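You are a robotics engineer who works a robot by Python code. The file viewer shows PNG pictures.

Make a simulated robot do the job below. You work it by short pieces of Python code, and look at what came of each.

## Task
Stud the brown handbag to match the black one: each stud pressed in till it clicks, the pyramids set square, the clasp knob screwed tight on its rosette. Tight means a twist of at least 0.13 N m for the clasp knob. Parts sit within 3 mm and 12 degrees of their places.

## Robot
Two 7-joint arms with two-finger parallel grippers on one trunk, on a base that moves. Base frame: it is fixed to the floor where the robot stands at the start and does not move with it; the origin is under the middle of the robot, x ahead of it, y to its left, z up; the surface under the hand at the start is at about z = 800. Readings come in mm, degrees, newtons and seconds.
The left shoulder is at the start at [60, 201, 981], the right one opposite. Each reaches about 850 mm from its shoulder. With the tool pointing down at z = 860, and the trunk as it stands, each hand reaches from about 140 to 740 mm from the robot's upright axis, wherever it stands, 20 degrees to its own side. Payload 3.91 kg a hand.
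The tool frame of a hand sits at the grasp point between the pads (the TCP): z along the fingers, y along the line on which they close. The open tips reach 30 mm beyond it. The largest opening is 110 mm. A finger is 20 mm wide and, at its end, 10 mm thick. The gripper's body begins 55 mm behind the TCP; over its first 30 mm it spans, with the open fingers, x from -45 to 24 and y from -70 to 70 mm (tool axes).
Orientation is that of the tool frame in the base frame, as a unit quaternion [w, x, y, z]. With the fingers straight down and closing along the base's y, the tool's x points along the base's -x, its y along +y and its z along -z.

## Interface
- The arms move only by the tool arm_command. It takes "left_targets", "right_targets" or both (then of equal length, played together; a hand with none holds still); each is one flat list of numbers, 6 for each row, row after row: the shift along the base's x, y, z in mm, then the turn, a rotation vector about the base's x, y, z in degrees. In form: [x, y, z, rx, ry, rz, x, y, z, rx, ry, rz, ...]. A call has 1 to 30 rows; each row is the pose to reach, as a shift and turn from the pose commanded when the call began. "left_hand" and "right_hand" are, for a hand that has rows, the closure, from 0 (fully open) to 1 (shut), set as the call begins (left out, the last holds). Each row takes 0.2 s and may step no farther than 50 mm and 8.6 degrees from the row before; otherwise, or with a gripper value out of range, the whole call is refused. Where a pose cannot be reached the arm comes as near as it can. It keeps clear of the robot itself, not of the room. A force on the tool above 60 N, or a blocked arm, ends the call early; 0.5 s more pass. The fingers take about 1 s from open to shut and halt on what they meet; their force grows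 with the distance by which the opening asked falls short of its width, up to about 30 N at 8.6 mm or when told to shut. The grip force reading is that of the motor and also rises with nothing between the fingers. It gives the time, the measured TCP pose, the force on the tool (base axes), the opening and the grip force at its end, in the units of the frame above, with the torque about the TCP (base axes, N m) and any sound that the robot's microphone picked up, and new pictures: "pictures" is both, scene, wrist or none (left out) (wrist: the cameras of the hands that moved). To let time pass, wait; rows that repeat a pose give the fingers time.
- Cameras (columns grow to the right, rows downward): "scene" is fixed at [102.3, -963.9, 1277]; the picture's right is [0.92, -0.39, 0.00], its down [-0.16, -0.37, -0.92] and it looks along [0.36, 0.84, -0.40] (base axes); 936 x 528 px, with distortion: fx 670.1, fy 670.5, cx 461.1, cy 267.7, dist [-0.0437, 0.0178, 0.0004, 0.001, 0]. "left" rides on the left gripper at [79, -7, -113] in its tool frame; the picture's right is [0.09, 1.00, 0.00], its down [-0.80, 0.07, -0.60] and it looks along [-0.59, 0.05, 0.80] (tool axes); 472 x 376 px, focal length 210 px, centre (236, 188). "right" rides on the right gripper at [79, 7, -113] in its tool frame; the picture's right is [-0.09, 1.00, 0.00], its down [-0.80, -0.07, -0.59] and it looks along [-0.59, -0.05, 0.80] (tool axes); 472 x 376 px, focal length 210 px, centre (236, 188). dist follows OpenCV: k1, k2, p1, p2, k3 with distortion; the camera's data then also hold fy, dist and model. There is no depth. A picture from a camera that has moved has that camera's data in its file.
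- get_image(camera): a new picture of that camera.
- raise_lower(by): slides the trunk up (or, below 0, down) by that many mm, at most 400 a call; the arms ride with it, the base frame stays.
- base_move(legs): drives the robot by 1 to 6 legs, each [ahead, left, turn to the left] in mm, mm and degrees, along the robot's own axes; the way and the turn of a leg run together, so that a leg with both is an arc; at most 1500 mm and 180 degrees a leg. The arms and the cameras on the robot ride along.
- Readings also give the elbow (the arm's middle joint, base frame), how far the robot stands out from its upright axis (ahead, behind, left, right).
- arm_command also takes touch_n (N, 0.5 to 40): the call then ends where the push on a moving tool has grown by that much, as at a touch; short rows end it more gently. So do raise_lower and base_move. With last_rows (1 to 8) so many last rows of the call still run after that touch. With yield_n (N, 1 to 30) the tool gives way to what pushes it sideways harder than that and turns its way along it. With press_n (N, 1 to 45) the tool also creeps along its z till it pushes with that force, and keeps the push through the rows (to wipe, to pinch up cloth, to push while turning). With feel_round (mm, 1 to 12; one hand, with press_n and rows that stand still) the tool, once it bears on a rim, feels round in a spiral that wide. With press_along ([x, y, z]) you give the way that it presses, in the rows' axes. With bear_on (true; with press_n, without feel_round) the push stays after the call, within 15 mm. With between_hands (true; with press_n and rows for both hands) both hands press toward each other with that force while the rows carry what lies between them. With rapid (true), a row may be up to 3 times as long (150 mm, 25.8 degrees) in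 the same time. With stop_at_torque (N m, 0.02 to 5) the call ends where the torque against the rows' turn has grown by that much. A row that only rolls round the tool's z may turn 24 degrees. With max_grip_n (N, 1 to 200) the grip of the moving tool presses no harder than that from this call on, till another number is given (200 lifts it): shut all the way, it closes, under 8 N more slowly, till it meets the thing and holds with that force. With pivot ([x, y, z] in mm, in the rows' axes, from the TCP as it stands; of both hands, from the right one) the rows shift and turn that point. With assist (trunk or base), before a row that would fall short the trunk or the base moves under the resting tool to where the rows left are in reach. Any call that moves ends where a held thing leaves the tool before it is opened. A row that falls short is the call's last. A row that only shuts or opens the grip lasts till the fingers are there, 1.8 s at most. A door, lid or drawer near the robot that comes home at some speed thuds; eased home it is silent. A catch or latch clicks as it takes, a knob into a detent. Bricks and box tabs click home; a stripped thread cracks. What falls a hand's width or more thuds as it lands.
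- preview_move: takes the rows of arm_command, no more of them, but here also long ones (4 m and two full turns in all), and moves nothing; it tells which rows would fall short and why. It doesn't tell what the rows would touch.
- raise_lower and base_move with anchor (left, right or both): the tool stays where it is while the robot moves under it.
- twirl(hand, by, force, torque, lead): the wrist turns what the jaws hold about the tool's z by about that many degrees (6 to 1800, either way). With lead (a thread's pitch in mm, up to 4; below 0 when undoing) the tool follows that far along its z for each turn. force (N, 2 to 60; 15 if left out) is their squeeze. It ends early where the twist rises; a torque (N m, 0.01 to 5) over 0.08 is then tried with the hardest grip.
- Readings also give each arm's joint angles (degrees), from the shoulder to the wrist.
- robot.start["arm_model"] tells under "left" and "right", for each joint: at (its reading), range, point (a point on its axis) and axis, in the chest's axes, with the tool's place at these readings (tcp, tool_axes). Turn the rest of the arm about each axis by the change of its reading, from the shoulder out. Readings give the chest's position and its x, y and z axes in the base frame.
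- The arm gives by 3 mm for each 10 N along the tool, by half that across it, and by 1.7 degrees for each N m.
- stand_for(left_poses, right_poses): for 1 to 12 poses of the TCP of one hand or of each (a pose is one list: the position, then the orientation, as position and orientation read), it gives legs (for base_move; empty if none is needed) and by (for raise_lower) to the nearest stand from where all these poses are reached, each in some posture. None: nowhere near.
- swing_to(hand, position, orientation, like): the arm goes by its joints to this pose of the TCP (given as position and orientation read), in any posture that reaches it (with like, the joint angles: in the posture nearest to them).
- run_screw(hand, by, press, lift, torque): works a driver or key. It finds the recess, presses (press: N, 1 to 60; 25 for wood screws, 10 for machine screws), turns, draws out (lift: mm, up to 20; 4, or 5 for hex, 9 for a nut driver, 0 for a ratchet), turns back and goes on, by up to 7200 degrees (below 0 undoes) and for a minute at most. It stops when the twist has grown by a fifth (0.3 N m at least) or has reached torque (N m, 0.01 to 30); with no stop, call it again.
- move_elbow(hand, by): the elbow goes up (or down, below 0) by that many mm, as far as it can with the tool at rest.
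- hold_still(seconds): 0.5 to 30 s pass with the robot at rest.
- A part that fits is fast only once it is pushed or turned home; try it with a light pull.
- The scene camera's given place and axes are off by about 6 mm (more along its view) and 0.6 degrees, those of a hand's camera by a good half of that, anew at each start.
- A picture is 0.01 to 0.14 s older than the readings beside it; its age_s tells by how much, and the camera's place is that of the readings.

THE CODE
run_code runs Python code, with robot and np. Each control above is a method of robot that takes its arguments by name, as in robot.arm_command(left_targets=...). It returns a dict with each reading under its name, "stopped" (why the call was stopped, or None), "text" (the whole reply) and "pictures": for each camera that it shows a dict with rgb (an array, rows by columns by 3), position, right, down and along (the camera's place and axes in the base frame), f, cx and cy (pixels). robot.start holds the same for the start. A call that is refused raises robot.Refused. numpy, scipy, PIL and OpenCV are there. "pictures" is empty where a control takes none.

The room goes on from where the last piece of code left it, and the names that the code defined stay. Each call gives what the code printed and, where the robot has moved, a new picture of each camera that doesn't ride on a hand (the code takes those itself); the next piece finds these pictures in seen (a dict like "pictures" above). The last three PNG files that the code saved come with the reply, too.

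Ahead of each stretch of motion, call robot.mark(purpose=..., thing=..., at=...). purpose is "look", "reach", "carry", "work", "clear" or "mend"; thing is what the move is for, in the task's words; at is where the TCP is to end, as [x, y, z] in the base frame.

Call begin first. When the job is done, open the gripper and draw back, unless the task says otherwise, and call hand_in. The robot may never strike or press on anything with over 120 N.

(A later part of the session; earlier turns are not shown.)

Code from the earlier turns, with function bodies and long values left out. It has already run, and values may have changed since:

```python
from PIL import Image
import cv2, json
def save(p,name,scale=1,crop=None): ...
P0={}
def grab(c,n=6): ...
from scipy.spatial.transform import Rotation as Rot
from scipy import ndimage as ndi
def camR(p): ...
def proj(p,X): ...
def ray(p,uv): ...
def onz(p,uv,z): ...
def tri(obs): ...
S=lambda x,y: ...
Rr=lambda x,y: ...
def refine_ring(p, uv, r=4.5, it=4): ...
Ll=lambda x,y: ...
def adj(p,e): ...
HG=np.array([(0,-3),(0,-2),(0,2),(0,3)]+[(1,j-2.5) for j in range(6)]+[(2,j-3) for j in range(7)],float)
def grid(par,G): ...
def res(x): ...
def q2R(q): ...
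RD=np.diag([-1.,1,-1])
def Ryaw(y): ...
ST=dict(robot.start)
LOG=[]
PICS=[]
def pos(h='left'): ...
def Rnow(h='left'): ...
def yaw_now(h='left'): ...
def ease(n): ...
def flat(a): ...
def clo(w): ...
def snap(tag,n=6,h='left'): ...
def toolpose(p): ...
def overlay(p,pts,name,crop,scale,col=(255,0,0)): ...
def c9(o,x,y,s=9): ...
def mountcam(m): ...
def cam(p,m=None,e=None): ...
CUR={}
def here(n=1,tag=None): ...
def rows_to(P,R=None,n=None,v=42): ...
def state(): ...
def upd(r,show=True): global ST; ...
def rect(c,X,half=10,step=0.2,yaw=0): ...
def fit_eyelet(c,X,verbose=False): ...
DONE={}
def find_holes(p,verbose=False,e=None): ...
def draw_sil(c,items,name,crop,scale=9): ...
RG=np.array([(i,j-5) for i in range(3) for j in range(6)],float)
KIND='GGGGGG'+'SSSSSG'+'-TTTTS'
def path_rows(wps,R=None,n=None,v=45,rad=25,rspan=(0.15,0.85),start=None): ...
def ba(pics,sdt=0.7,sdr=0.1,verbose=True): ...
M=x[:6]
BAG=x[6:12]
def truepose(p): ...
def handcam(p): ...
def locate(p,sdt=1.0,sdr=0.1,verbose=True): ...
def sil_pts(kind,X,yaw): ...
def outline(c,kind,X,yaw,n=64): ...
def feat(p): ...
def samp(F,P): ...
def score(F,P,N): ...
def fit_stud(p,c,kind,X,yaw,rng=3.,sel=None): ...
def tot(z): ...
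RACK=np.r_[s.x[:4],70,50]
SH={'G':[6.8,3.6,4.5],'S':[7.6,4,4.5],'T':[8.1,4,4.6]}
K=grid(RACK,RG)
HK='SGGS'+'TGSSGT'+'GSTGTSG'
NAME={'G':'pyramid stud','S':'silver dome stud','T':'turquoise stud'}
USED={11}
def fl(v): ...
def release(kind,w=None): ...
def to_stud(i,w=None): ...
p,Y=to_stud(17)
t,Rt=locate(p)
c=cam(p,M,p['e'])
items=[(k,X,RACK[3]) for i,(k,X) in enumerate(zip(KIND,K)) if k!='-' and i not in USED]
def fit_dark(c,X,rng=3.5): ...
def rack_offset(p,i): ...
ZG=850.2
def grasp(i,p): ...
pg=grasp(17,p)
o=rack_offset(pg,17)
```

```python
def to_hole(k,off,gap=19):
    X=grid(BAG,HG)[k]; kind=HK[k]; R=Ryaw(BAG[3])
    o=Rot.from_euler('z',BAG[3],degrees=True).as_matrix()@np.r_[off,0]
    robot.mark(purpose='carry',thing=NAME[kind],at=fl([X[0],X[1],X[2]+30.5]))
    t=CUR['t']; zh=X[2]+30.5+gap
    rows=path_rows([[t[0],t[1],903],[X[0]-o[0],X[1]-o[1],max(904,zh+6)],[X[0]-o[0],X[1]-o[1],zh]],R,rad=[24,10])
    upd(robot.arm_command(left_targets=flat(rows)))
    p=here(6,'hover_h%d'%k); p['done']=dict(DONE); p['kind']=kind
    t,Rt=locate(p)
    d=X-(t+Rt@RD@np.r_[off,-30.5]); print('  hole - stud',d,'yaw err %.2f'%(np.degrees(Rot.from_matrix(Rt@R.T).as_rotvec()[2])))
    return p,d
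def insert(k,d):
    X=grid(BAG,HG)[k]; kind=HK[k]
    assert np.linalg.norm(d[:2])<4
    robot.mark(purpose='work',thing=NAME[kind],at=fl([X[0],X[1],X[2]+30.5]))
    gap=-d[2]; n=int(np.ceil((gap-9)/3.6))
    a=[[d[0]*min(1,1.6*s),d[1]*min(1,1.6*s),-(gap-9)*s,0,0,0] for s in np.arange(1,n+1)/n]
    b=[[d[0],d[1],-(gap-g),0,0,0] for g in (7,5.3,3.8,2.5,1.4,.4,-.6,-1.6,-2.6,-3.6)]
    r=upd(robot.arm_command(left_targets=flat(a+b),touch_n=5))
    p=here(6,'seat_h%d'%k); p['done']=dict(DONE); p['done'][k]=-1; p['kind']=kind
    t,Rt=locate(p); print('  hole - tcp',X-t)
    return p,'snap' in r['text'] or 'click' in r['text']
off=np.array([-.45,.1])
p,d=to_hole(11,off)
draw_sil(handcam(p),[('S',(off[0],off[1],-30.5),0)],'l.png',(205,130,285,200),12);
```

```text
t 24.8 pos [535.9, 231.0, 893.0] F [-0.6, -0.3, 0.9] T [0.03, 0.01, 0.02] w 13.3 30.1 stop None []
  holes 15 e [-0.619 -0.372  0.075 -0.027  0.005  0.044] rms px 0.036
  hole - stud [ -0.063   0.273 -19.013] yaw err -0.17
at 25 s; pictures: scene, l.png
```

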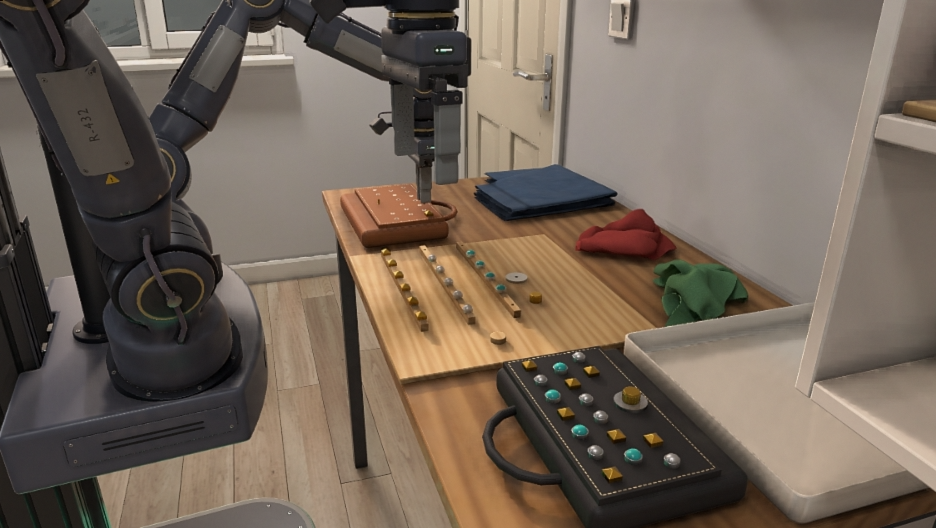

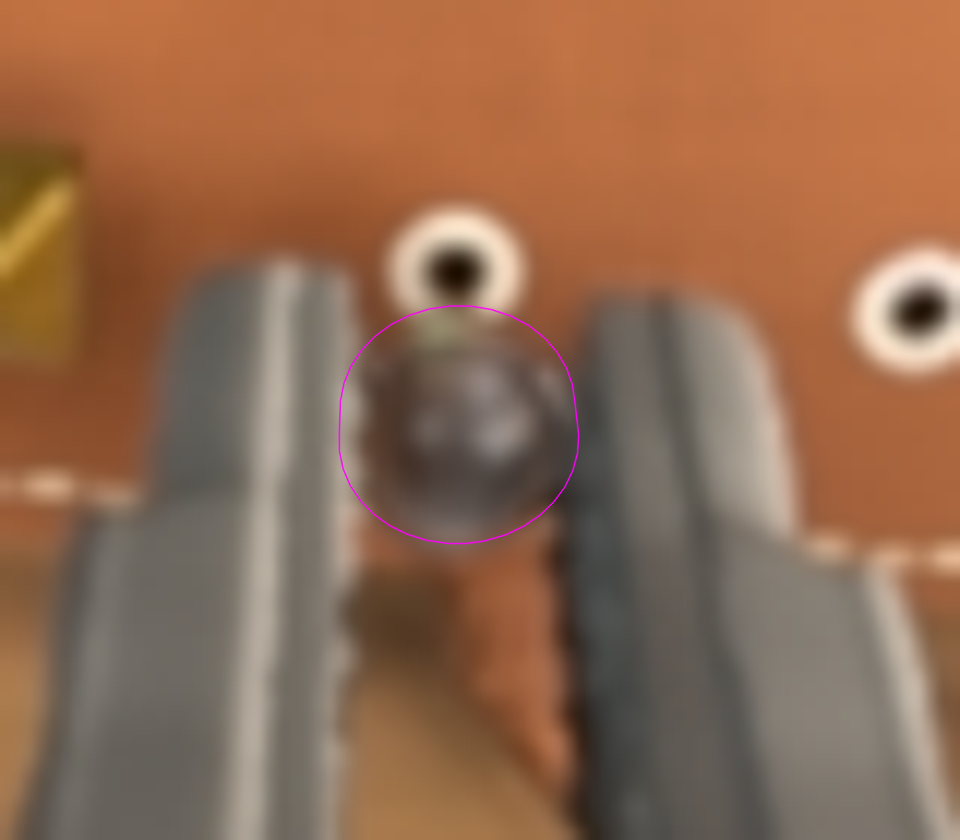

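```python
p,ok=insert(11,d); print(ok)
draw_sil(handcam(p),[('S',(off[0],off[1],-30.5),0)],'l.png',(205,130,285,200),12);
```

```text
t 27.8 pos [535.3, 231.1, 875.0] F [0.7, -0.9, -0.7] T [0.03, -0.03, 0.0] w 13.3 30.5 stop stopped in row 12 (left hand): the force on the tool changed by as much as was asked; the commanded pose now lies on the row's line, as far along as the tool got ['heard: snap', "stopped in row 12 (left hand): the force on the tool changed by as much as was asked; the commanded pose now lies on the row's line, as far along as the tool got"]
  holes 13 e [-0.423 -0.193  0.497 -0.06   0.012 -0.099] rms px 0.030
  hole - tcp [ -0.286  -0.177 -31.085]
True
at 28 s; pictures: scene, l.png
```

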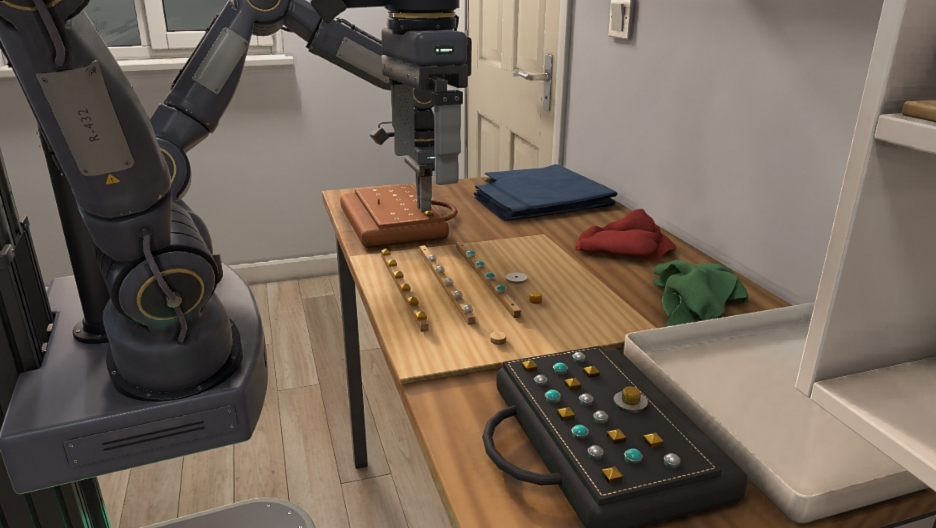

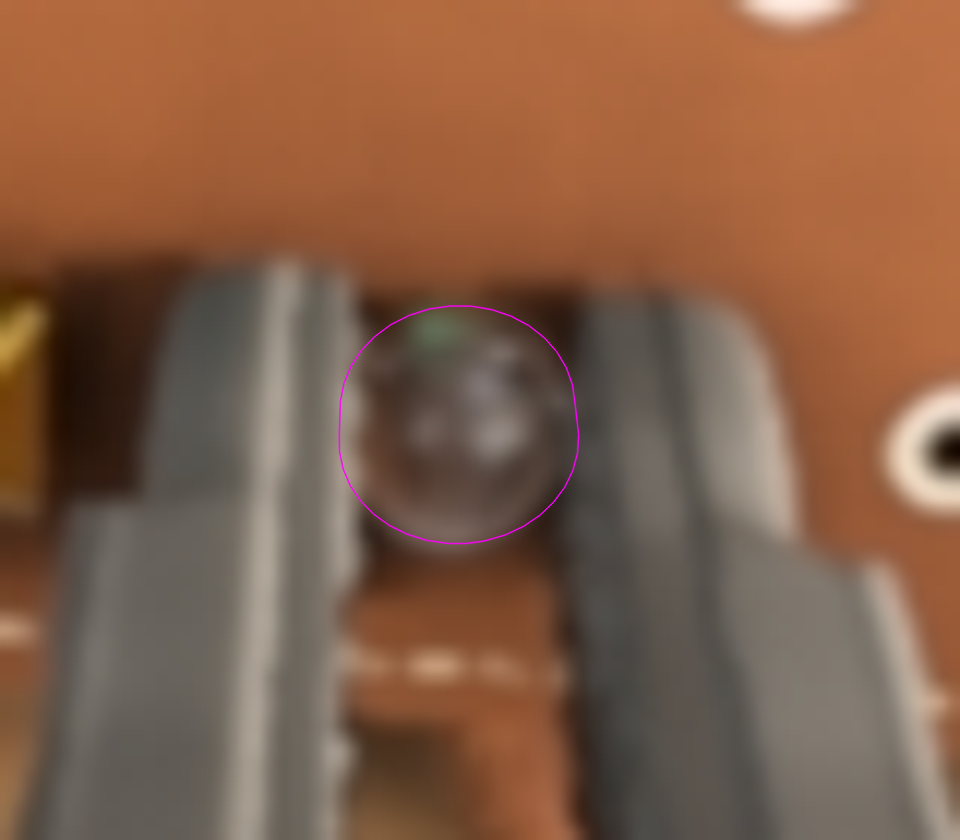

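```python
DONE[11]=17; USED.add(17)
def fetch(i,prev):
    release(prev,{'G':23,'S':23,'T':24}[KIND[i]] if prev!='T' else 24)
    p,Y=to_stud(i)
    pg=grasp(i,p)
    assert 11<ST['left_width']<17,'no stud'
    o=rack_offset(pg,i); dd=np.r_[K[i][:2]+o,K[i][2]]-CUR['t']; dd=(CUR['R']@RD).T@dd
    print('  stud in hand',dd)
    return pg,np.array([dd[0],0.1])
pg,off=fetch(16,'S')
a=draw_sil(handcam(pg),[('T',(off[0],off[1],-30.7),0)],None,(215,135,275,195),10)
p,d=to_hole(12,off)
b=draw_sil(handcam(p),[('T',(off[0],off[1],-30.7),0)],None,(215,135,275,195),10)
Image.fromarray(np.hstack([a,b])).save('l.png')
```

```text
t 30.7 pos [547.7, 30.5, 864.5] F [-0.3, -0.4, -0.3] T [0.02, -0.03, -0.02] w 24.1 0.0 stop None []
  stud 16 T seen-grid [-1.95 -1.3 ] score 0.67 hand->stud [ -1.362  -0.919 -43.569]
  rack 9S(-0.9,-1.6) 10S(-1.1,-1.1) 11o(-1.4,-1.1) 14T(0.9,-2.6) 15T(-1.8,-1.3) 16T(-2.0,-1.3) 17o(-1.5,-0.9) -> [-1.492 -1.052]
  move [ -0.904  -0.671 -13.069]
t 32.0 pos [546.3, 30.5, 851.6] F [0.4, -0.6, 0.1] T [-0.01, 0.0, 0.02] w 24.1 0.1 stop None []
  at z 849.81
t 32.9 pos [546.3, 30.3, 851.8] F [0.4, 0.7, -0.5] T [0.0, -0.01, -0.02] w 15.8 30.0 stop None []
  rack 9S(-0.2,-0.3) 10S(-0.4,0.4) 11o(-0.6,0.1) 14T(0.4,-1.8) 15T(-1.2,0.4) 16T(-1.4,-0.6) 17o(-0.8,0.3) -> [-0.727  0.169]
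  stud in hand [  0.703  -0.333 -30.418]
t 35.2 pos [536.9, 263.8, 893.3] F [0.2, -0.7, -0.3] T [-0.02, 0.07, -0.02] w 15.7 29.9 stop None []
  holes 15 e [-1.015 -0.467  0.351 -0.021 -0.023 -0.066] rms px 0.032
  hole - stud [  0.231   0.209 -19.478] yaw err -0.12
at 35 s; pictures: scene, l.png
```

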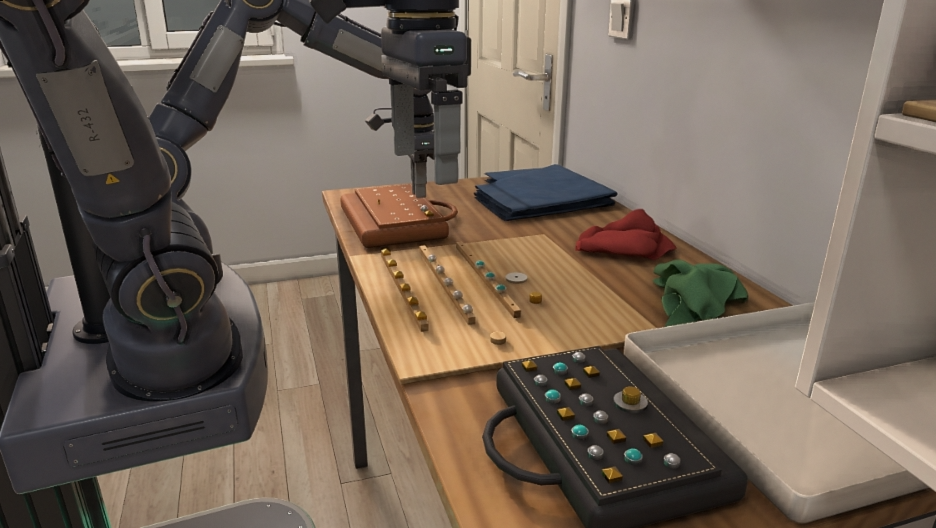

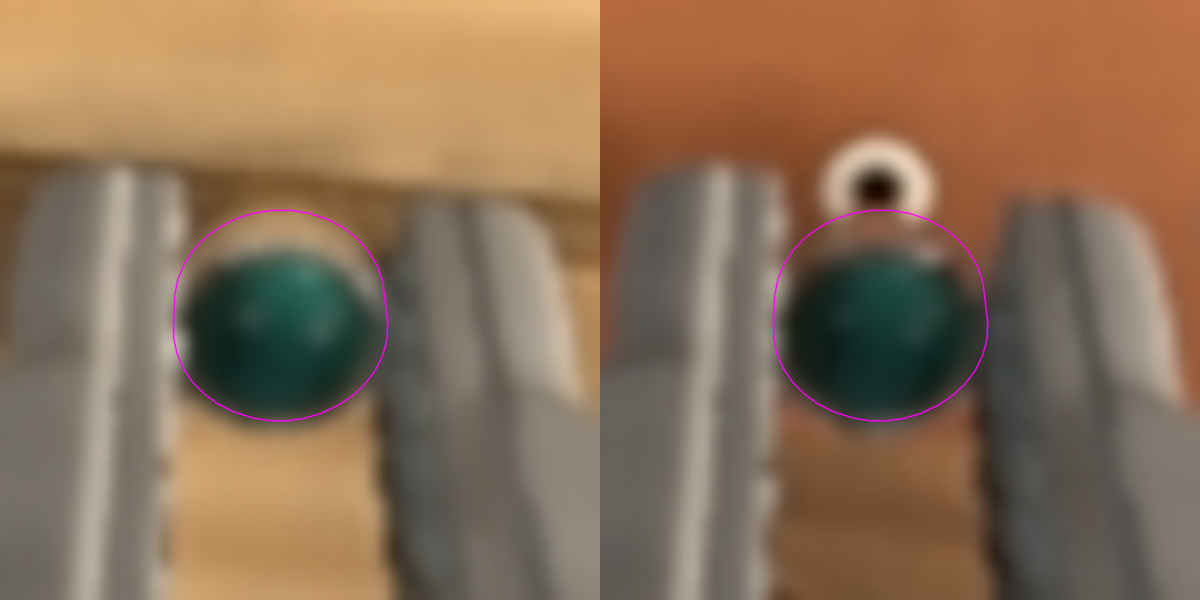

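```python
SH['T']=[8.4,4,4.6]
d[0]-=0.2
p,ok=insert(12,d); print(ok); assert ok
DONE[12]=16; USED.add(16); LAST='T'
TILES=[]
def cycle(i,k,gap=19):
    global LAST,p,d,off,pg
    assert KIND[i]==HK[k] and i not in USED and k not in DONE
    print('== stud',i,'-> hole',k,HK[k])
    pg,off=fetch(i,LAST); w0=ST['left_width']
    a=draw_sil(handcam(pg),[(HK[k],(off[0],off[1],-30.7),0)],None,(220,138,270,188),7)
    USED.add(i)
    p,d=to_hole(k,off,gap)
    b=draw_sil(handcam(p),[(HK[k],(off[0],off[1],-30.7),0)],None,(220,138,270,188),7)
    TILES.append(np.vstack([a,b,b*0])); Image.fromarray(np.hstack(TILES[-4:])).save('l.png')
    assert abs(ST['left_width']-w0)<1,'grip changed'
    assert len(p['holes'])>=1 and np.linalg.norm(d[:2])<2.5
    p,ok=insert(k,d)
    c_=draw_sil(handcam(p),[(HK[k],(off[0],off[1],-30.7),0)],None,(220,138,270,188),7)
    TILES[-1]=np.vstack([a,b,c_]); Image.fromarray(np.hstack(TILES[-4:])).save('l.png')
    assert ok,'no snap'
    DONE[k]=i; LAST=HK[k]
cycle(5,13)
```

```text
t 37.9 pos [537.5, 264.2, 874.2] F [0.7, -0.5, -2.9] T [0.03, -0.02, 0.0] w 15.7 29.8 stop stopped in row 11 (left hand): the force on the tool changed by as much as was asked; the commanded pose now lies on the row's line, as far along as the tool got ['heard: snap', "stopped in row 11 (left hand): the force on the tool changed by as much as was asked; the commanded pose now lies on the row's line, as far along as the tool got"]
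  holes 13 e [ 0.078  0.924 -0.02  -0.084 -0.066  0.055] rms px 0.034
  hole - tcp [  1.007  -0.26  -30.673]
True
== stud 5 -> hole 13 G
t 41.0 pos [414.7, 93.7, 866.1] F [-0.3, -0.5, -0.4] T [0.01, -0.01, -0.02] w 23.8 0.1 stop None []
  stud 5 G seen-grid [-0.2  0.5] score 0.55 hand->stud [ -0.947  -0.015 -44.416]
  rack 3G(-0.2,0.4) 4G(-0.4,0.6) 5G(-0.2,0.5) -> [-0.247  0.508]
  move [ -0.994  -0.008 -13.916]
t 42.3 pos [414.1, 94.3, 851.6] F [0.5, 0.1, -0.1] T [0.0, -0.02, 0.02] w 23.8 0.1 stop None []
  at z 850.58
t 43.1 pos [414.1, 94.3, 851.4] F [1.1, 0.0, 1.8] T [0.01, -0.02, -0.01] w 12.6 30.0 stop None []
  rack 3G(-0.8,0.3) 4G(-0.6,0.7) 5G(-0.8,1.2) -> [-0.72   1.094]
  stud in hand [  0.13    0.889 -30.62 ]
t 45.7 pos [540.3, 297.7, 892.8] F [-0.3, -0.5, -0.2] T [0.0, -0.01, -0.01] w 12.6 29.9 stop None []
  holes 13 e [-0.467  0.379  0.286 -0.115 -0.004  0.089] rms px 0.033
  hole - stud [ -0.468  -0.94  -18.805] yaw err 0.22
t 48.7 pos [538.9, 296.6, 874.6] F [0.3, 2.0, -1.4] T [0.08, -0.03, -0.04] w 12.6 29.8 stop stopped in row 12 (left hand): the force on the tool changed by as much as was asked; the commanded pose now lies on the row's line, as far along as the tool got ['heard: snap', "stopped in row 12 (left hand): the force on the tool changed by as much as was asked; the commanded pose now lies on the row's line, as far along as the tool got"]
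  holes 13 e [ 0.439  0.17  -0.387 -0.099 -0.01   0.164] rms px 0.036
  hole - tcp [  0.186  -0.255 -30.786]
at 49 s; pictures: scene, l.png
```

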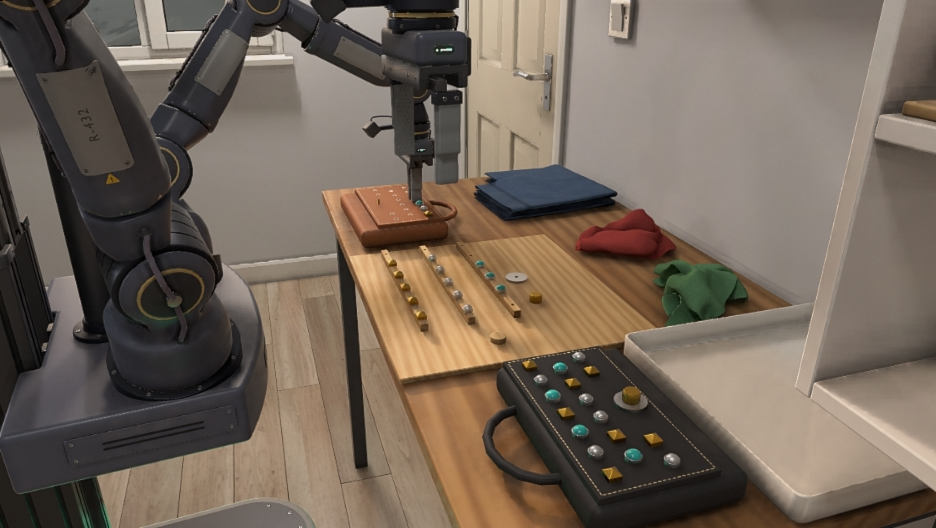

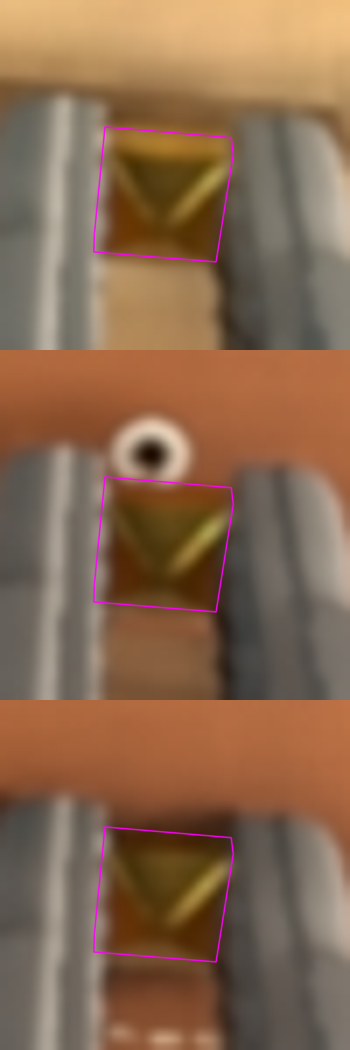

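```python
def fetch(i,prev):
    release(prev,{'G':23,'S':23,'T':25}[KIND[i]] if prev!='T' else 25)
    p,Y=to_stud(i)
    pg=grasp(i,p)
    assert 11<ST['left_width']<17,'no stud'
    o=rack_offset(pg,i); dd=np.r_[K[i][:2]+o,K[i][2]]-CUR['t']; dd=(CUR['R']@RD).T@dd
    print('  stud in hand',dd)
    return pg,np.array([dd[0]+.1,-0.1])
TILES=[]
cycle(15,14); cycle(10,15); cycle(4,16)
```

```text
== stud 15 -> hole 14 T
t 52.4 pos [543.0, -17.7, 864.4] F [0.2, -0.5, 0.5] T [-0.02, 0.04, -0.01] w 24.9 0.2 stop None []
  stud 15 T seen-grid [-3.2 -0.1] score 0.63 hand->stud [ -2.13   -1.929 -42.688]
  rack 8S(-1.4,-0.3) 9S(-1.8,-0.2) 10S(-1.8,0.4) 13T(-2.2,-0.0) 14T(-1.8,-0.5) 15T(-3.2,-0.1) 16o(-2.7,-0.3) 17o(-2.9,-0.7) -> [-2.68  -0.348]
  move [ -1.61   -2.177 -12.188]
t 53.8 pos [542.5, -19.8, 853.2] F [0.5, -0.6, 0.3] T [-0.01, 0.0, -0.02] w 24.9 0.1 stop None []
  at z 852.02
Traceback (most recent call last):
  File "code32", line 11, in <module>
    cycle(15,14); cycle(10,15); cycle(4,16)
    ~~~~~^^^^^^^
  File "code31", line 11, in cycle
    pg,off=fetch(i,LAST); w0=ST['left_width']
           ~~~~~^^^^^^^^
  File "code32", line 5, in fetch
    pg=grasp(i,p)
  File "code27", line 40, in grasp
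    assert CUR['t'][2]<851.6,'too high'
           ^^^^^^^^^^^^^^^^^
AssertionError: too high
at 54 s; pictures: scene
```

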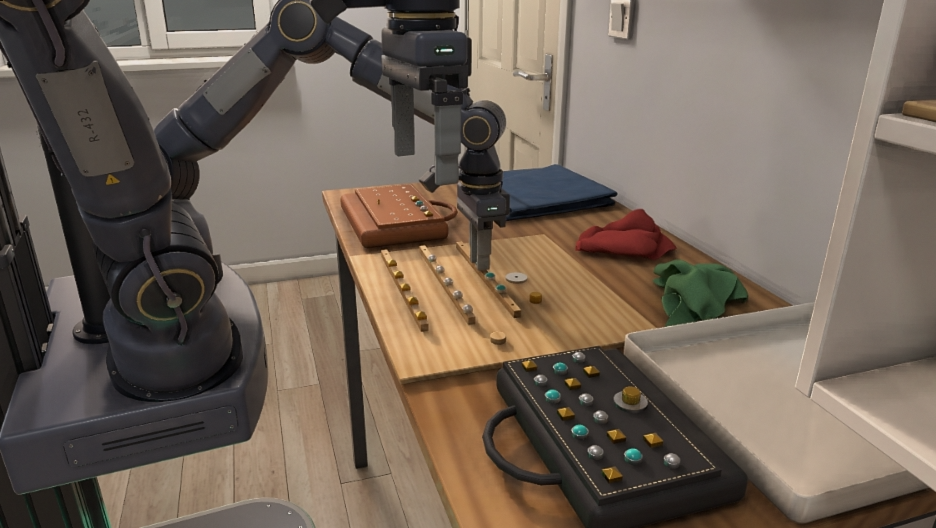

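```python
def rack_offset(p,i,verbose=True):
    c=cam(p); A=[];b=[];ws=[];txt=[]
    for j,k in enumerate(KIND):
        dist=np.linalg.norm(K[j]-K[i])
        if dist>165: continue
        emp=k=='-' or j in USED
        if emp:
            Y=fit_dark(c,K[j]); sg=np.hypot(.15,dist*.002)
        else:
            uv=proj(c,K[j])[0]
            if dist>115 or not(16<uv[0]<450 and 14<uv[1]<200): continue
            Y,s=fit_stud(p,c,k,K[j],RACK[3],rng=4); sg=np.hypot(({'G':.3,'S':.6,'T':.7}[k]),dist*.008)
        if Y is None: continue
        o=(Y-K[j])[:2]; txt.append('%d%s(%.1f,%.1f)'%(j,'o' if emp else k,*o))
        v=K[j]-c['position']; g=v[:2]/-v[2]   # the rack dz higher -> seen farther out by g*dz
        A+=[[1,0,g[0]],[0,1,g[1]]]; b+=list(o); ws+=[1/sg]*2
    A=np.array(A+[[0,0,1]]);b=np.array(b+[0]);ws=np.array(ws+[1/.6]); w=ws.copy()
    for it in range(5):
        o=np.linalg.lstsq(A*w[:,None],b*w,rcond=None)[0]; r=(A@o-b)*ws; w=ws/np.sqrt(1+(r/2)**2); w[-1]=ws[-1]
    if verbose: print('  rack',' '.join(txt),'->',o)
    return o
for q in PICS:
    if q['tag'].startswith(('hover_s','grip_s')):
        i=int(q['tag'].split('_s')[1]); U_=USED; USED=set(q['done'].values()); o=rack_offset(q,i,False); USED=U_
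        print(q['tag'],o,'rack - tcp',K[i]+o-toolpose(q)[0],'read z',q['tcp'][2],toolpose(q)[0][2])
p=here(6,'low_s15'); o=rack_offset(p,15); print(K[15]+o-CUR['t'])
```

```text
hover_s17 [-0.978 -1.531 -0.274] rack - tcp [ -0.075  -0.036 -43.994] read z 864.1 863.4198231523778
grip_s17 [-1.199  0.17  -0.281] rack - tcp [ -0.386  -0.16  -30.994] read z 852.0 850.4131306824913
hover_s16 [-1.481 -1.071  0.106] rack - tcp [ -0.893  -0.69  -43.463] read z 864.5 863.2686966682132
grip_s16 [-0.662  0.193 -0.084] rack - tcp [  0.701  -0.318 -30.503] read z 851.8 850.1190508501988
hover_s5 [-0.25   0.508  0.003] rack - tcp [ -0.997  -0.007 -44.413] read z 866.1 864.1159511489973
grip_s5 [-0.894  1.075  0.305] rack - tcp [  0.053   0.922 -30.313] read z 851.4 850.3182291355093
hover_s15 [-1.965  0.09  -1.263] rack - tcp [ -0.895  -1.738 -43.95 ] read z 864.4 862.3876716682801
  rack 8S(-0.2,0.0) 9S(-0.4,0.5) 10S(-0.4,1.5) 11o(-0.9,0.4) 12o(-0.4,1.5) 13T(-1.0,1.5) 14T(-1.0,0.9) 15T(-1.4,0.4) 16o(-0.9,0.6) 17o(-1.0,0.6) -> [-0.607  0.848 -0.467]
[  0.613   0.971 -32.789]
at 54 s; pictures: none, as the robot has not moved
```

```python
def grasp(i,p):
    o=rack_offset(p,i); d=K[i]+o+[0,0,30.5]-CUR['t']; print('  move',d)
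    assert np.linalg.norm(d[:2])<4.5
    prof=((.5,.25),(1,.55),(1,.78),(1,.92),(1,1)) if abs(d[2])>5 else ((.6,.6),(1,1))
    rows=[[d[0]*s,d[1]*s,d[2]*u,0,0,0] for s,u in prof]
    upd(robot.arm_command(left_targets=flat(rows),touch_n=3),show=False)
    if ST['stopped']: print('  ',ST['stopped'])
    p=here(4,'low_s%d'%i); o=rack_offset(p,i,False); d=K[i]+o-CUR['t']; print('  stud - tcp',d)
    assert d[2]>-31.7 and np.linalg.norm(d[:2])<2,'off'
    upd(robot.arm_command(left_targets=[0.]*6,left_hand=1.0))
    p=here(6,'grip_s%d'%i); p['done']=dict(DONE); p['kind']=KIND[i]; p['i']=i
    return p
def inhand(i,pg):
    assert 11<ST['left_width']<17,'no stud'
    o=rack_offset(pg,i,False); dd=K[i]+o-CUR['t']; dd=(CUR['R']@RD).T@dd
    print('  stud in hand',dd)
    return np.array([dd[0]+.1,-0.1])
def place(i,k,pg,gap=19):
    global LAST,p,d,off
    off=inhand(i,pg); w0=ST['left_width']
    a=draw_sil(handcam(pg),[(HK[k],(off[0],off[1],-30.7),0)],None,(220,138,270,188),7)
    USED.add(i)
    p,d=to_hole(k,off,gap)
    b=draw_sil(handcam(p),[(HK[k],(off[0],off[1],-30.7),0)],None,(220,138,270,188),7)
    TILES.append(np.vstack([a,b,b*0])); Image.fromarray(np.hstack(TILES[-4:])).save('l.png')
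    assert abs(ST['left_width']-w0)<1,'grip changed'
    assert len(p['holes'])>=1 and np.linalg.norm(d[:2])<3
    p,ok=insert(k,d)
    c_=draw_sil(handcam(p),[(HK[k],(off[0],off[1],-30.7),0)],None,(220,138,270,188),7)
    TILES[-1]=np.vstack([a,b,c_]); Image.fromarray(np.hstack(TILES[-4:])).save('l.png')
    assert ok,'no snap'
    DONE[k]=i; LAST=HK[k]
def cycle(i,k,gap=19):
    global pg,p
    assert KIND[i]==HK[k] and i not in USED and k not in DONE
    print('== stud',i,'-> hole',k,HK[k])
    release(LAST,25 if 'T' in (LAST,KIND[i]) else 23)
    p,Y=to_stud(i); pg=grasp(i,p); place(i,k,pg,gap)
def upd(r,show=True):
    global ST
    ST=r; LOG.append({k:v for k,v in r.items() if k!='pictures'})
    extra=[l[:60] for l in r['text'].split('\n') if not l.startswith(('left_','right_','time','trunk travel','robot x','stands out','chest ','left joints allow','right joints allow'))]
    if show or extra:
        print('t',r['time'],'pos',r['left_position'],'F',r['left_wrist_force'],'T',r['left_torque'],'w',r['left_width'],r['left_finger_force'],extra)
    return r
pg=grasp(15,p); place(15,14,pg)
cycle(10,15); cycle(4,16)
```

```text
rack 8S(-0.2,0.0) 9S(-0.4,0.5) 10S(-0.4,1.5) 11o(-0.9,0.4) 12o(-0.4,1.5) 13T(-1.0,1.5) 14T(-1.0,0.9) 15T(-1.4,0.4) 16o(-0.9,0.6) 17o(-1.0,0.6) -> [-0.607  0.848 -0.467]
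  move [ 0.613  0.971 -2.289]
  stud - tcp [ -0.057   0.294 -30.878]
t 55.3 pos [542.9, -20.5, 851.2] F [0.1, -1.5, 1.6] T [-0.07, 0.01, -0.01] w 15.5 29.7 []
  stud in hand [ -0.275   0.291 -30.661]
t 58.6 pos [541.8, 331.7, 891.4] F [0.7, 0.3, 0.4] T [0.02, 0.01, -0.01] w 15.4 29.8 []
  holes 11 e [ 0.208  2.329  0.623 -0.15   0.046  0.23 ] rms px 0.033
  hole - stud [  0.338  -3.349 -18.593] yaw err 0.54
Traceback (most recent call last):
  File "code34", line 47, in <module>
    pg=grasp(15,p); place(15,14,pg)
                    ~~~~~^^^^^^^^^^
  File "code34", line 28, in place
    assert len(p['holes'])>=1 and np.linalg.norm(d[:2])<3
           ^^^^^^^^^^^^^^^^^^^^^^^^^^^^^^^^^^^^^^^^^^^^^^
AssertionError
at 59 s; pictures: scene, l.png
```

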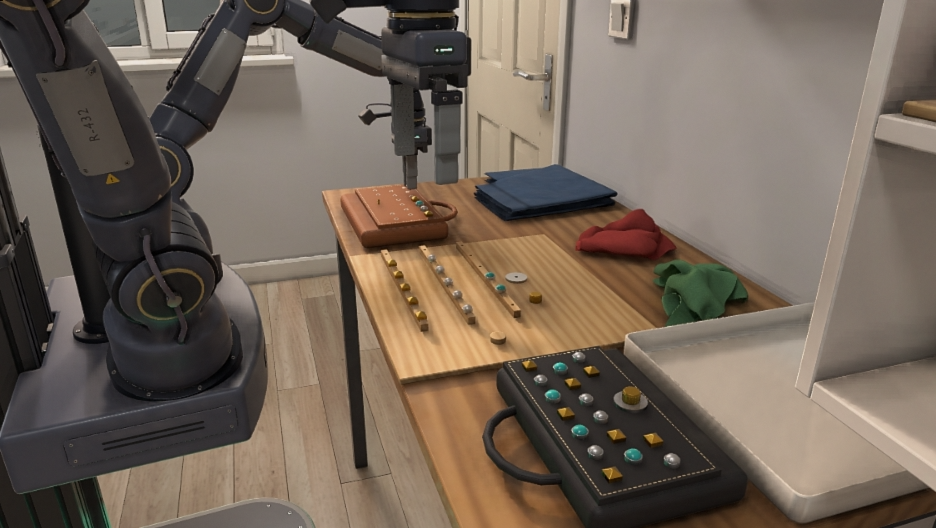

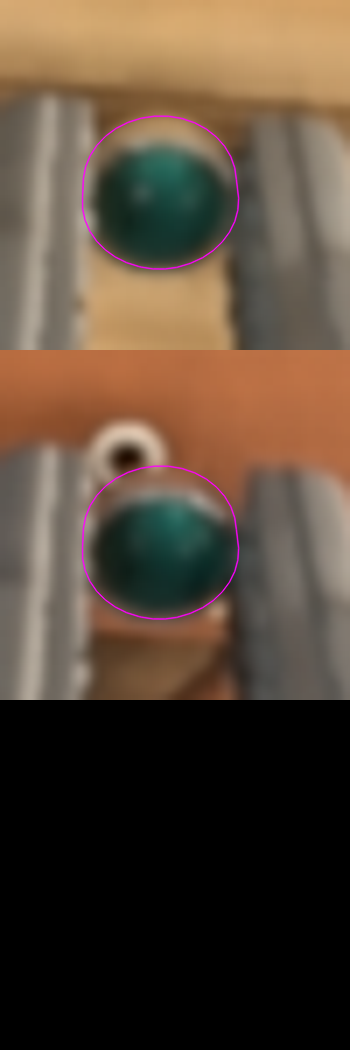

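```python
for l in LOG[-8:]: print(l['time'],l['robot x, y, heading'],l['chest position'],l['left_joint angles'])
q=grab('scene',6)
def shift(a,b,box):
    x0,y0,x1,y1=box
    A=cv2.cvtColor(a['rgb'][y0:y1,x0:x1],cv2.COLOR_RGB2GRAY).astype(np.float32);B=cv2.cvtColor(b['rgb'][y0:y1,x0:x1],cv2.COLOR_RGB2GRAY).astype(np.float32)
    W=np.eye(2,3,dtype=np.float32); cc,W=cv2.findTransformECC(A,B,W,cv2.MOTION_TRANSLATION,(3,100,1e-6),None,1)
    return W[:,2],cc
print(shift(P0['scene'],q,(337,190,385,250)),shift(P0['scene'],q,(375,218,455,248)),shift(P0['scene'],q,(500,350,700,500)))
Image.fromarray(np.hstack([np.array(Image.fromarray(z['rgb']).crop((330,170,470,260)).resize((700,450),Image.LANCZOS)) for z in (P0['scene'],q)])).save('s.png')
print(d)
```

```text
45.7 [-0.1, -1.1, 0.2] [1.7, -0.5, 979.8] [3.9, 35.8, -3.4, 78.9, -19.7, 64.2, -2.0]
48.7 [-0.1, -1.1, 0.2] [1.8, -0.4, 979.7] [4.2, 37.0, -3.7, 80.5, -20.1, 61.3, -1.5]
49.4 [-0.1, -1.1, 0.2] [1.6, -0.5, 979.8] [4.1, 37.2, -3.7, 80.3, -20.1, 61.5, -1.4]
52.4 [-0.1, -1.1, 0.2] [2.3, -0.7, 981.0] [-26.5, 56.1, -0.7, 69.0, -19.5, 65.3, 30.3]
53.8 [-0.1, -1.1, 0.2] [2.3, -0.7, 981.0] [-26.5, 57.1, -0.8, 69.6, -19.6, 63.7, 30.7]
54.4 [-0.1, -1.1, 0.2] [2.3, -0.7, 981.0] [-26.4, 57.2, -0.8, 69.6, -19.6, 63.5, 30.6]
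55.3 [-0.1, -1.1, 0.2] [2.1, -0.8, 981.0] [-26.2, 57.3, -0.7, 69.5, -19.6, 63.6, 30.0]
58.6 [-0.1, -1.1, 0.2] [1.2, -1.4, 981.4] [6.1, 35.9, -5.6, 76.7, -18.5, 64.5, -6.8]
(array([-0.201,  0.326], dtype=float32), 0.9788923414454899) (array([-0.09 ,  0.173], dtype=float32), 0.9389576976470108) (array([ 0.016, -0.061], dtype=float32), 0.9810915544813438)
[  0.338  -3.349 -18.593]
at 59 s; pictures: s.png
```

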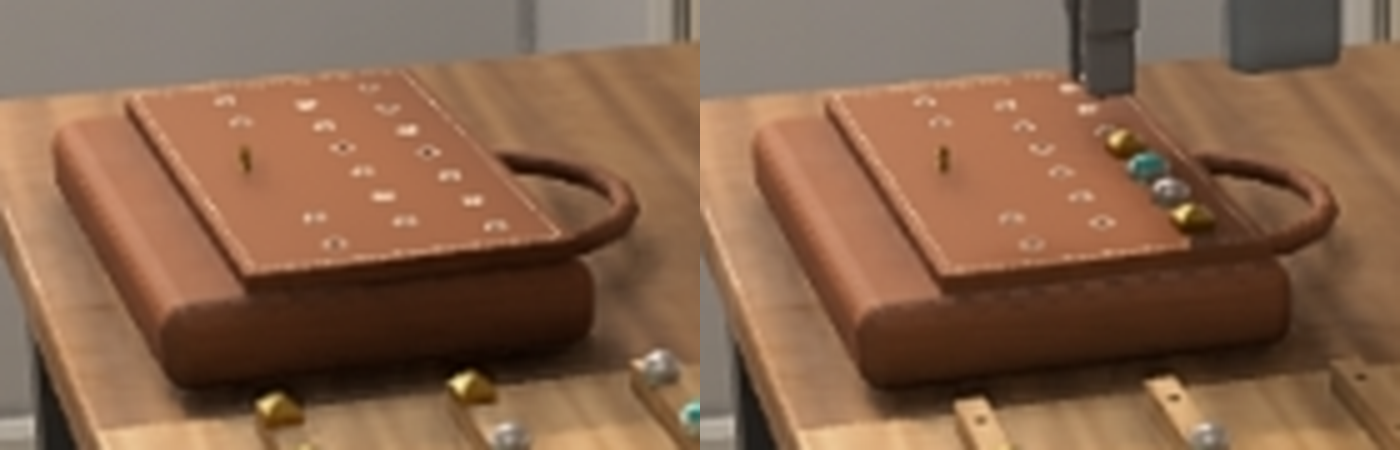

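```python
def absorb(p,f=.5):
    # move part of the picture's pose residual into the bag's pose
    global BAG
    e=p['e']; t=toolpose(p)[0]; yaw=-f*e[5]*1.5
    c=np.r_[BAG[:2],0]-np.r_[t[:2],0]
    B=BAG.copy(); B[:2]=t[:2]+Rot.from_euler('z',yaw,degrees=True).apply(c)[:2]-f*e[:2]; B[3]+=yaw; BAG=B
absorb(p,.6); t,Rt=locate(p); d=grid(BAG,HG)[14]-(t+Rt@RD@np.r_[off,-30.5]); print(BAG,d)
p,ok=insert(14,d); assert ok
DONE[14]=15; LAST='T'
def place(i,k,pg,gap=19):
    global LAST,p,d,off
    off=inhand(i,pg); w0=ST['left_width']
    a=draw_sil(handcam(pg),[(HK[k],(off[0],off[1],-30.7),0)],None,(220,138,270,188),7)
    USED.add(i)
    p,d=to_hole(k,off,gap)
    b=draw_sil(handcam(p),[(HK[k],(off[0],off[1],-30.7),0)],None,(220,138,270,188),7)
    TILES.append(np.vstack([a,b,b*0])); Image.fromarray(np.hstack(TILES[-4:])).save('l.png')
    assert abs(ST['left_width']-w0)<1,'grip changed'
    assert len(p['holes'])>=1 and np.linalg.norm(d[:2])<3.8
    p,ok=insert(k,d)
    c_=draw_sil(handcam(p),[(HK[k],(off[0],off[1],-30.7),0)],None,(220,138,270,188),7)
    TILES[-1]=np.vstack([a,b,c_]); Image.fromarray(np.hstack(TILES[-4:])).save('l.png')
    assert ok,'no snap'
    if len(p['holes'])>=2: absorb(p,.4)
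    DONE[k]=i; LAST=HK[k]
TILES=[]
cycle(10,15); cycle(4,16)
```

```text
holes 11 e [ 0.09   0.93   0.626 -0.148  0.047  0.027] rms px 0.033
[475.841 299.999 842.665  -4.122  31.959  33.006] [  0.328  -3.35  -18.596]
t 61.8 pos [541.6, 328.5, 874.6] F [-0.5, -0.2, -0.5] T [0.0, 0.01, 0.03] w 15.4 30.2 ['stopped in row 13 (left hand): the force on the tool changed']
  holes 11 e [ 0.112  0.716 -0.1   -0.033  0.037  0.148] rms px 0.039
  hole - tcp [  0.012  -0.328 -30.64 ]
Traceback (most recent call last):
  File "code36", line 9, in <module>
    p,ok=insert(14,d); assert ok
                              ^^
AssertionError
at 62 s; pictures: scene
```

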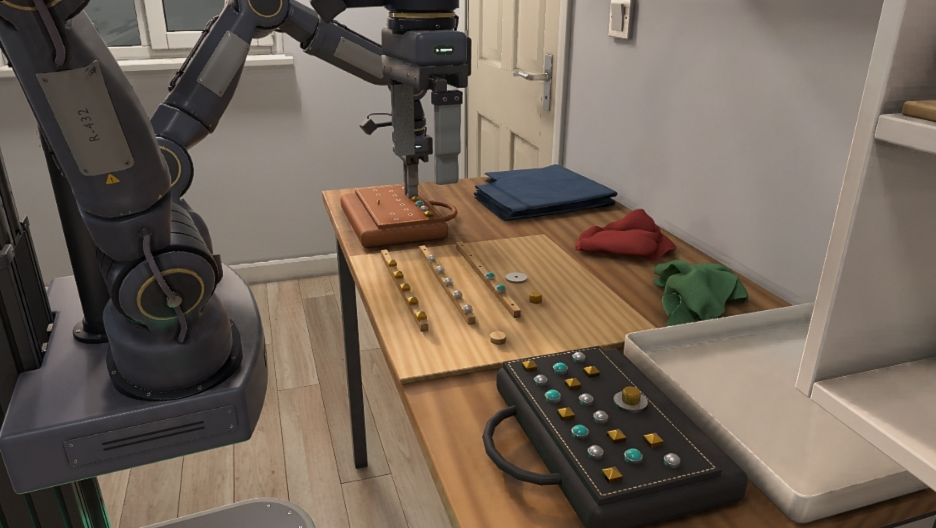

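```python
print(ST['text'][-600:])
r=upd(robot.arm_command(left_targets=flat([[0,0,-z,0,0,0] for z in (1.2,2.4,3.4,4.3,5.1,5.8)]),touch_n=12))
p=here(6,'seat2_h14'); p['done']=dict(DONE); p['done'][14]=-1; t,Rt=locate(p); print(grid(BAG,HG)[14]-t)
draw_sil(handcam(p),[('T',(off[0],off[1],-30.7),0)],'l.png',(205,130,285,200),10);
```

```text
ght_width: 110.2
right_finger_force: 0.0
right_joint angles: [-11.9, -7.2, -12.3, 90.0, -21.7, 96.4, -2.9]
right_elbow: [17.1, -325.4, 1294.0]
left joints allow a turn about the tool's z of: [180.0, -220.0]
trunk travel left (down, up): [-425.0, 165.0]
robot x, y, heading: [-0.1, -1.1, 0.2]
stands out: [588.0, 287.0, 386.0, 410.0]
chest position: [1.2, -1.4, 981.3]
chest axes: [[1.0, 0.0, -0.0016], [0.0, 1.0, 0.0], [0.0016, 0.0, 1.0]]
stopped in row 13 (left hand): the force on the tool changed by as much as was asked; the commanded pose now lies on the row's line, as far along as the tool got
t 63.7 pos [541.7, 328.6, 874.5] F [0.7, 0.1, 0.7] T [-0.02, 0.0, 0.0] w 15.4 29.9 ['stopped in row 6 (left hand): the force on the tool changed ']
  holes 11 e [ 0.024  0.664 -0.037 -0.037  0.041  0.144] rms px 0.038
[ -0.06   -0.367 -30.616]
at 64 s; pictures: scene, l.png
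```

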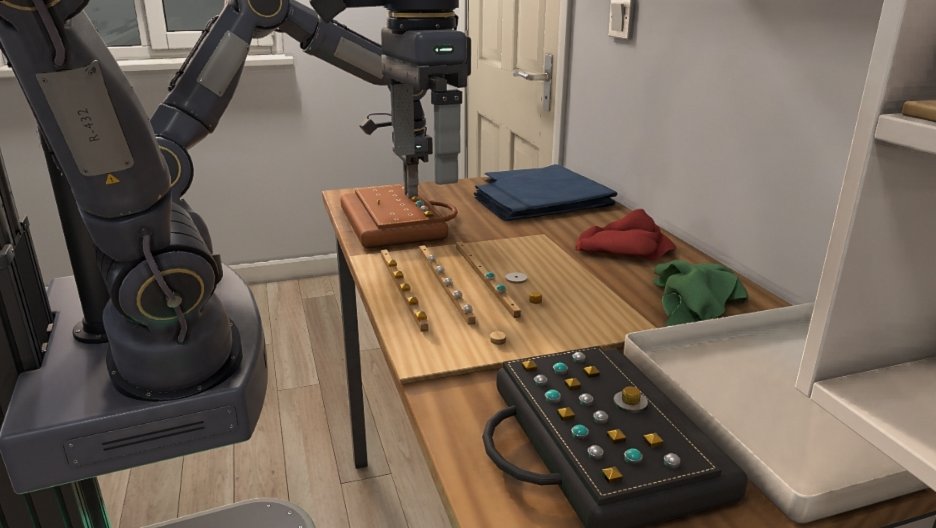

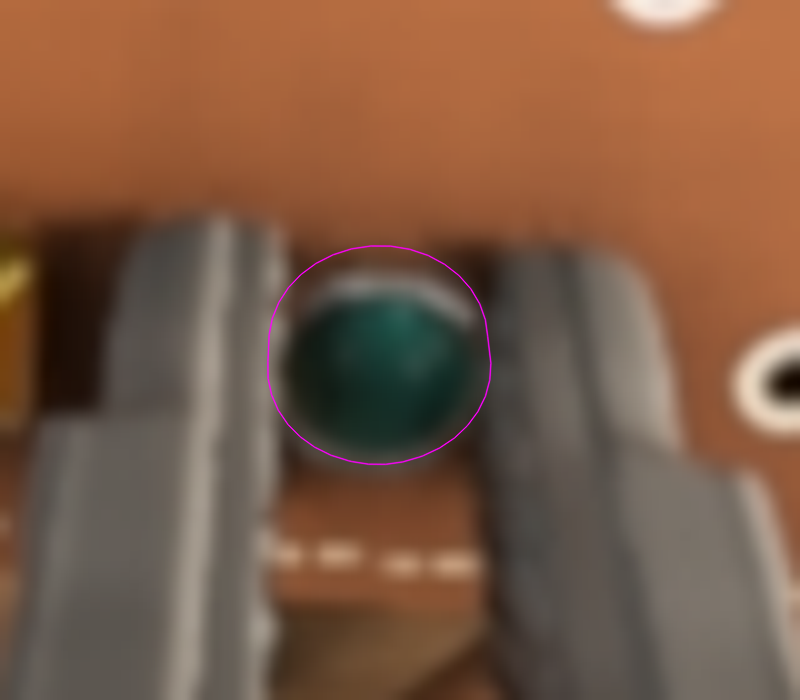

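```python
X=grid(BAG,HG)[14]
robot.mark(purpose='mend',thing='turquoise stud',at=fl(X+[0,0,32]))
upd(robot.arm_command(left_targets=[0.]*6,left_hand=clo(21)))
upd(robot.arm_command(left_targets=flat([[0,0,1.0,0,0,0],[0,0,1.7,0,0,0]])))
p=here(6,'open_h14'); p['done']=dict(DONE); p['done'][14]=-1; t,Rt=locate(p); print(X-t)
draw_sil(cam(p,M,p['e']),[('T',X,0)],'l.png',(205,130,285,200),10);
```

```text
t 64.3 pos [541.3, 328.5, 874.5] F [0.0, -0.4, -0.1] T [0.01, 0.01, 0.0] w 20.3 0.0 []
t 65.1 pos [541.5, 327.9, 876.3] F [0.2, -0.3, -0.1] T [0.0, 0.02, 0.02] w 20.3 0.2 []
  holes 12 e [ 0.647 -0.608  0.102 -0.075  0.014  0.13 ] rms px 0.039
[ -0.171   0.616 -32.029]
at 65 s; pictures: scene, l.png
```

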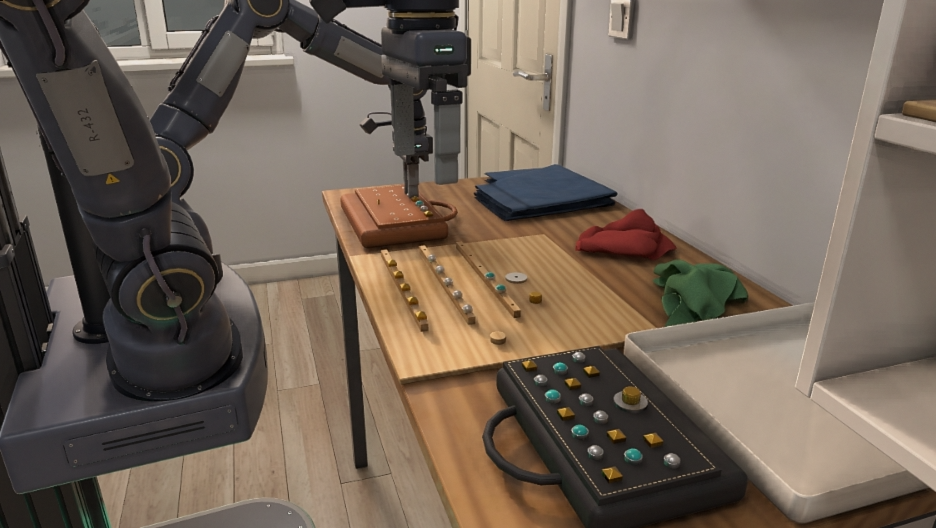

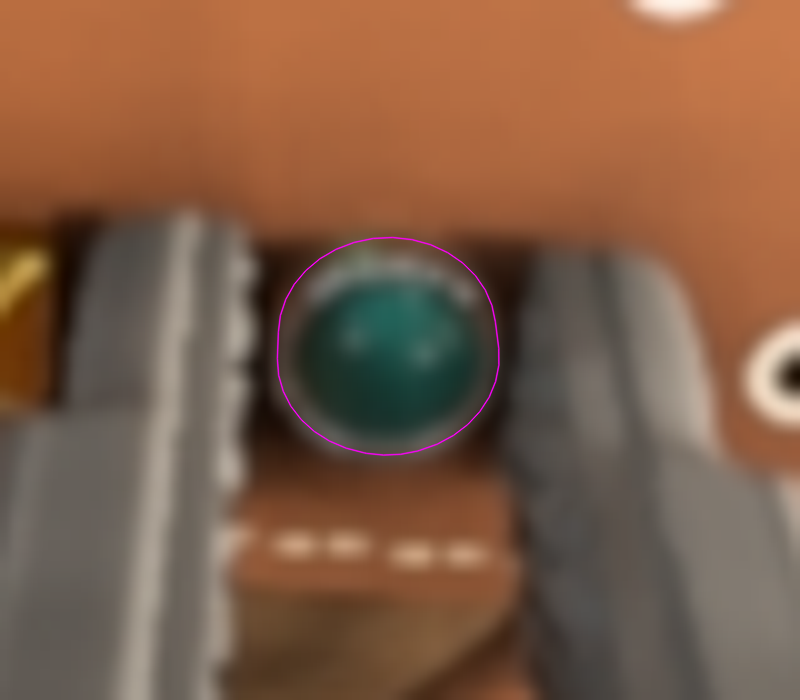

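```python
upd(robot.arm_command(left_targets=[0.,.4,0,0,0,0],left_hand=1.0))
print(ST['left_width'])
if ST['left_finger_force']<20: upd(robot.arm_command(left_targets=[0.]*6,left_hand=1.0))
robot.mark(purpose='work',thing='turquoise stud',at=fl(X+[0,0,31.5]))
r=upd(robot.arm_command(left_targets=flat([[0,0,-z,0,0,0] for z in (1.0,2,3,4,4.8,5.6)]),touch_n=9))
p=here(6,'seat3_h14'); p['done']=dict(DONE); p['done'][14]=-1; t,Rt=locate(p); print(X-t)
draw_sil(cam(p,M,p['e']),[('T',X,0)],'l.png',(205,130,285,200),10);
```

```text
t 65.9 pos [542.9, 327.6, 875.8] F [0.4, -0.5, 1.9] T [-0.04, 0.02, -0.04] w 15.7 29.8 ['heard: snap']
15.7
t 67.6 pos [542.9, 327.8, 875.7] F [0.4, -0.8, 2.0] T [-0.08, 0.0, -0.02] w 15.6 30.1 ['stopped in row 6 (left hand): the force on the tool changed ']
  holes 12 e [-0.07   0.402  0.294 -0.063  0.032  0.014] rms px 0.036
[ -0.523  -0.244 -32.601]
at 68 s; pictures: scene, l.png
```

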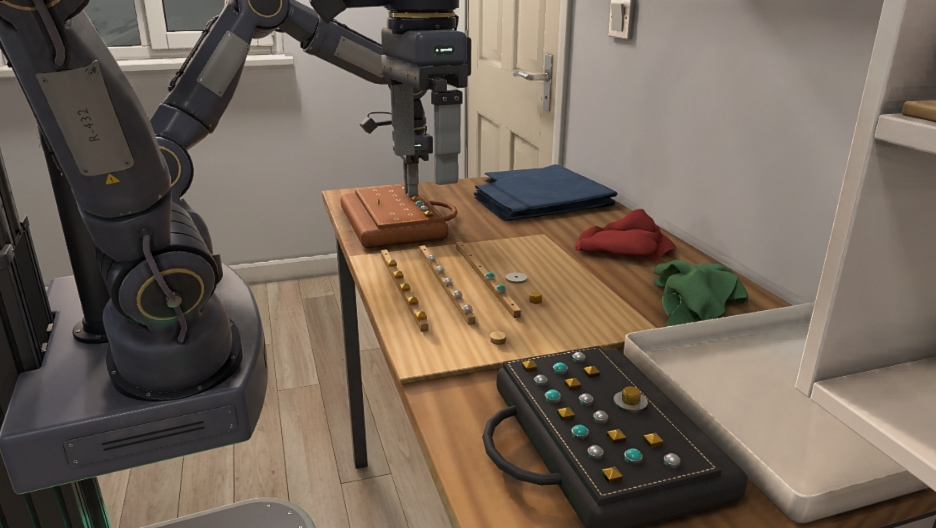

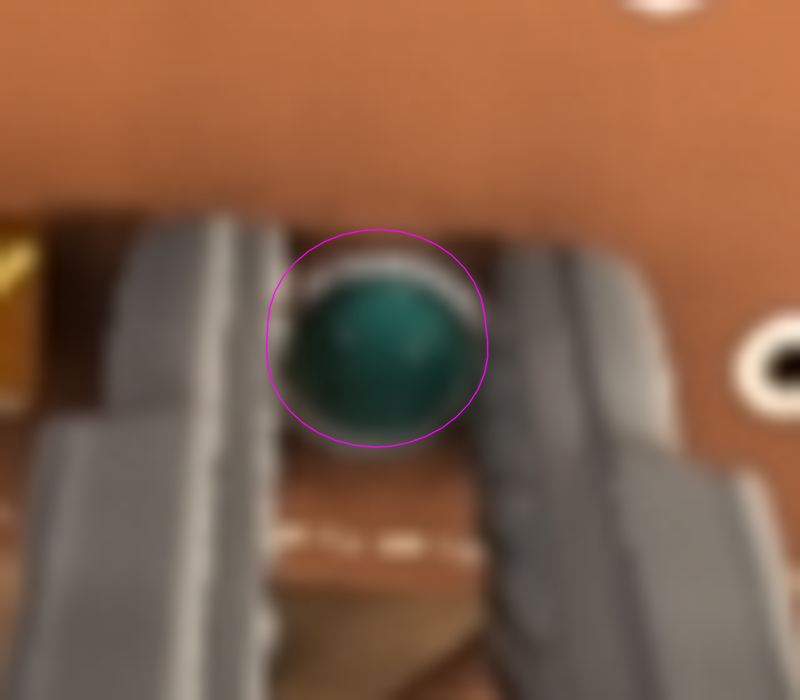

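```python
r=upd(robot.arm_command(left_targets=flat([[0,0,z,0,0,0] for z in (.6,1.2,1.7,2.2,2.6,2.6,2.6)]),touch_n=4))
p=here(6,'pull_h14'); p['done']=dict(DONE); p['done'][14]=-1; t,Rt=locate(p); print(X-t)
```

```text
t 69.3 pos [543.9, 328.7, 875.9] F [0.2, -0.6, -0.9] T [-0.03, 0.0, 0.01] w 15.6 29.8 ['stopped in row 6 (left hand): the force on the tool changed ']
  holes 12 e [ 0.474  0.853  0.261 -0.113  0.035 -0.179] rms px 0.037
[ -0.555  -0.236 -32.593]
at 69 s; pictures: scene
```

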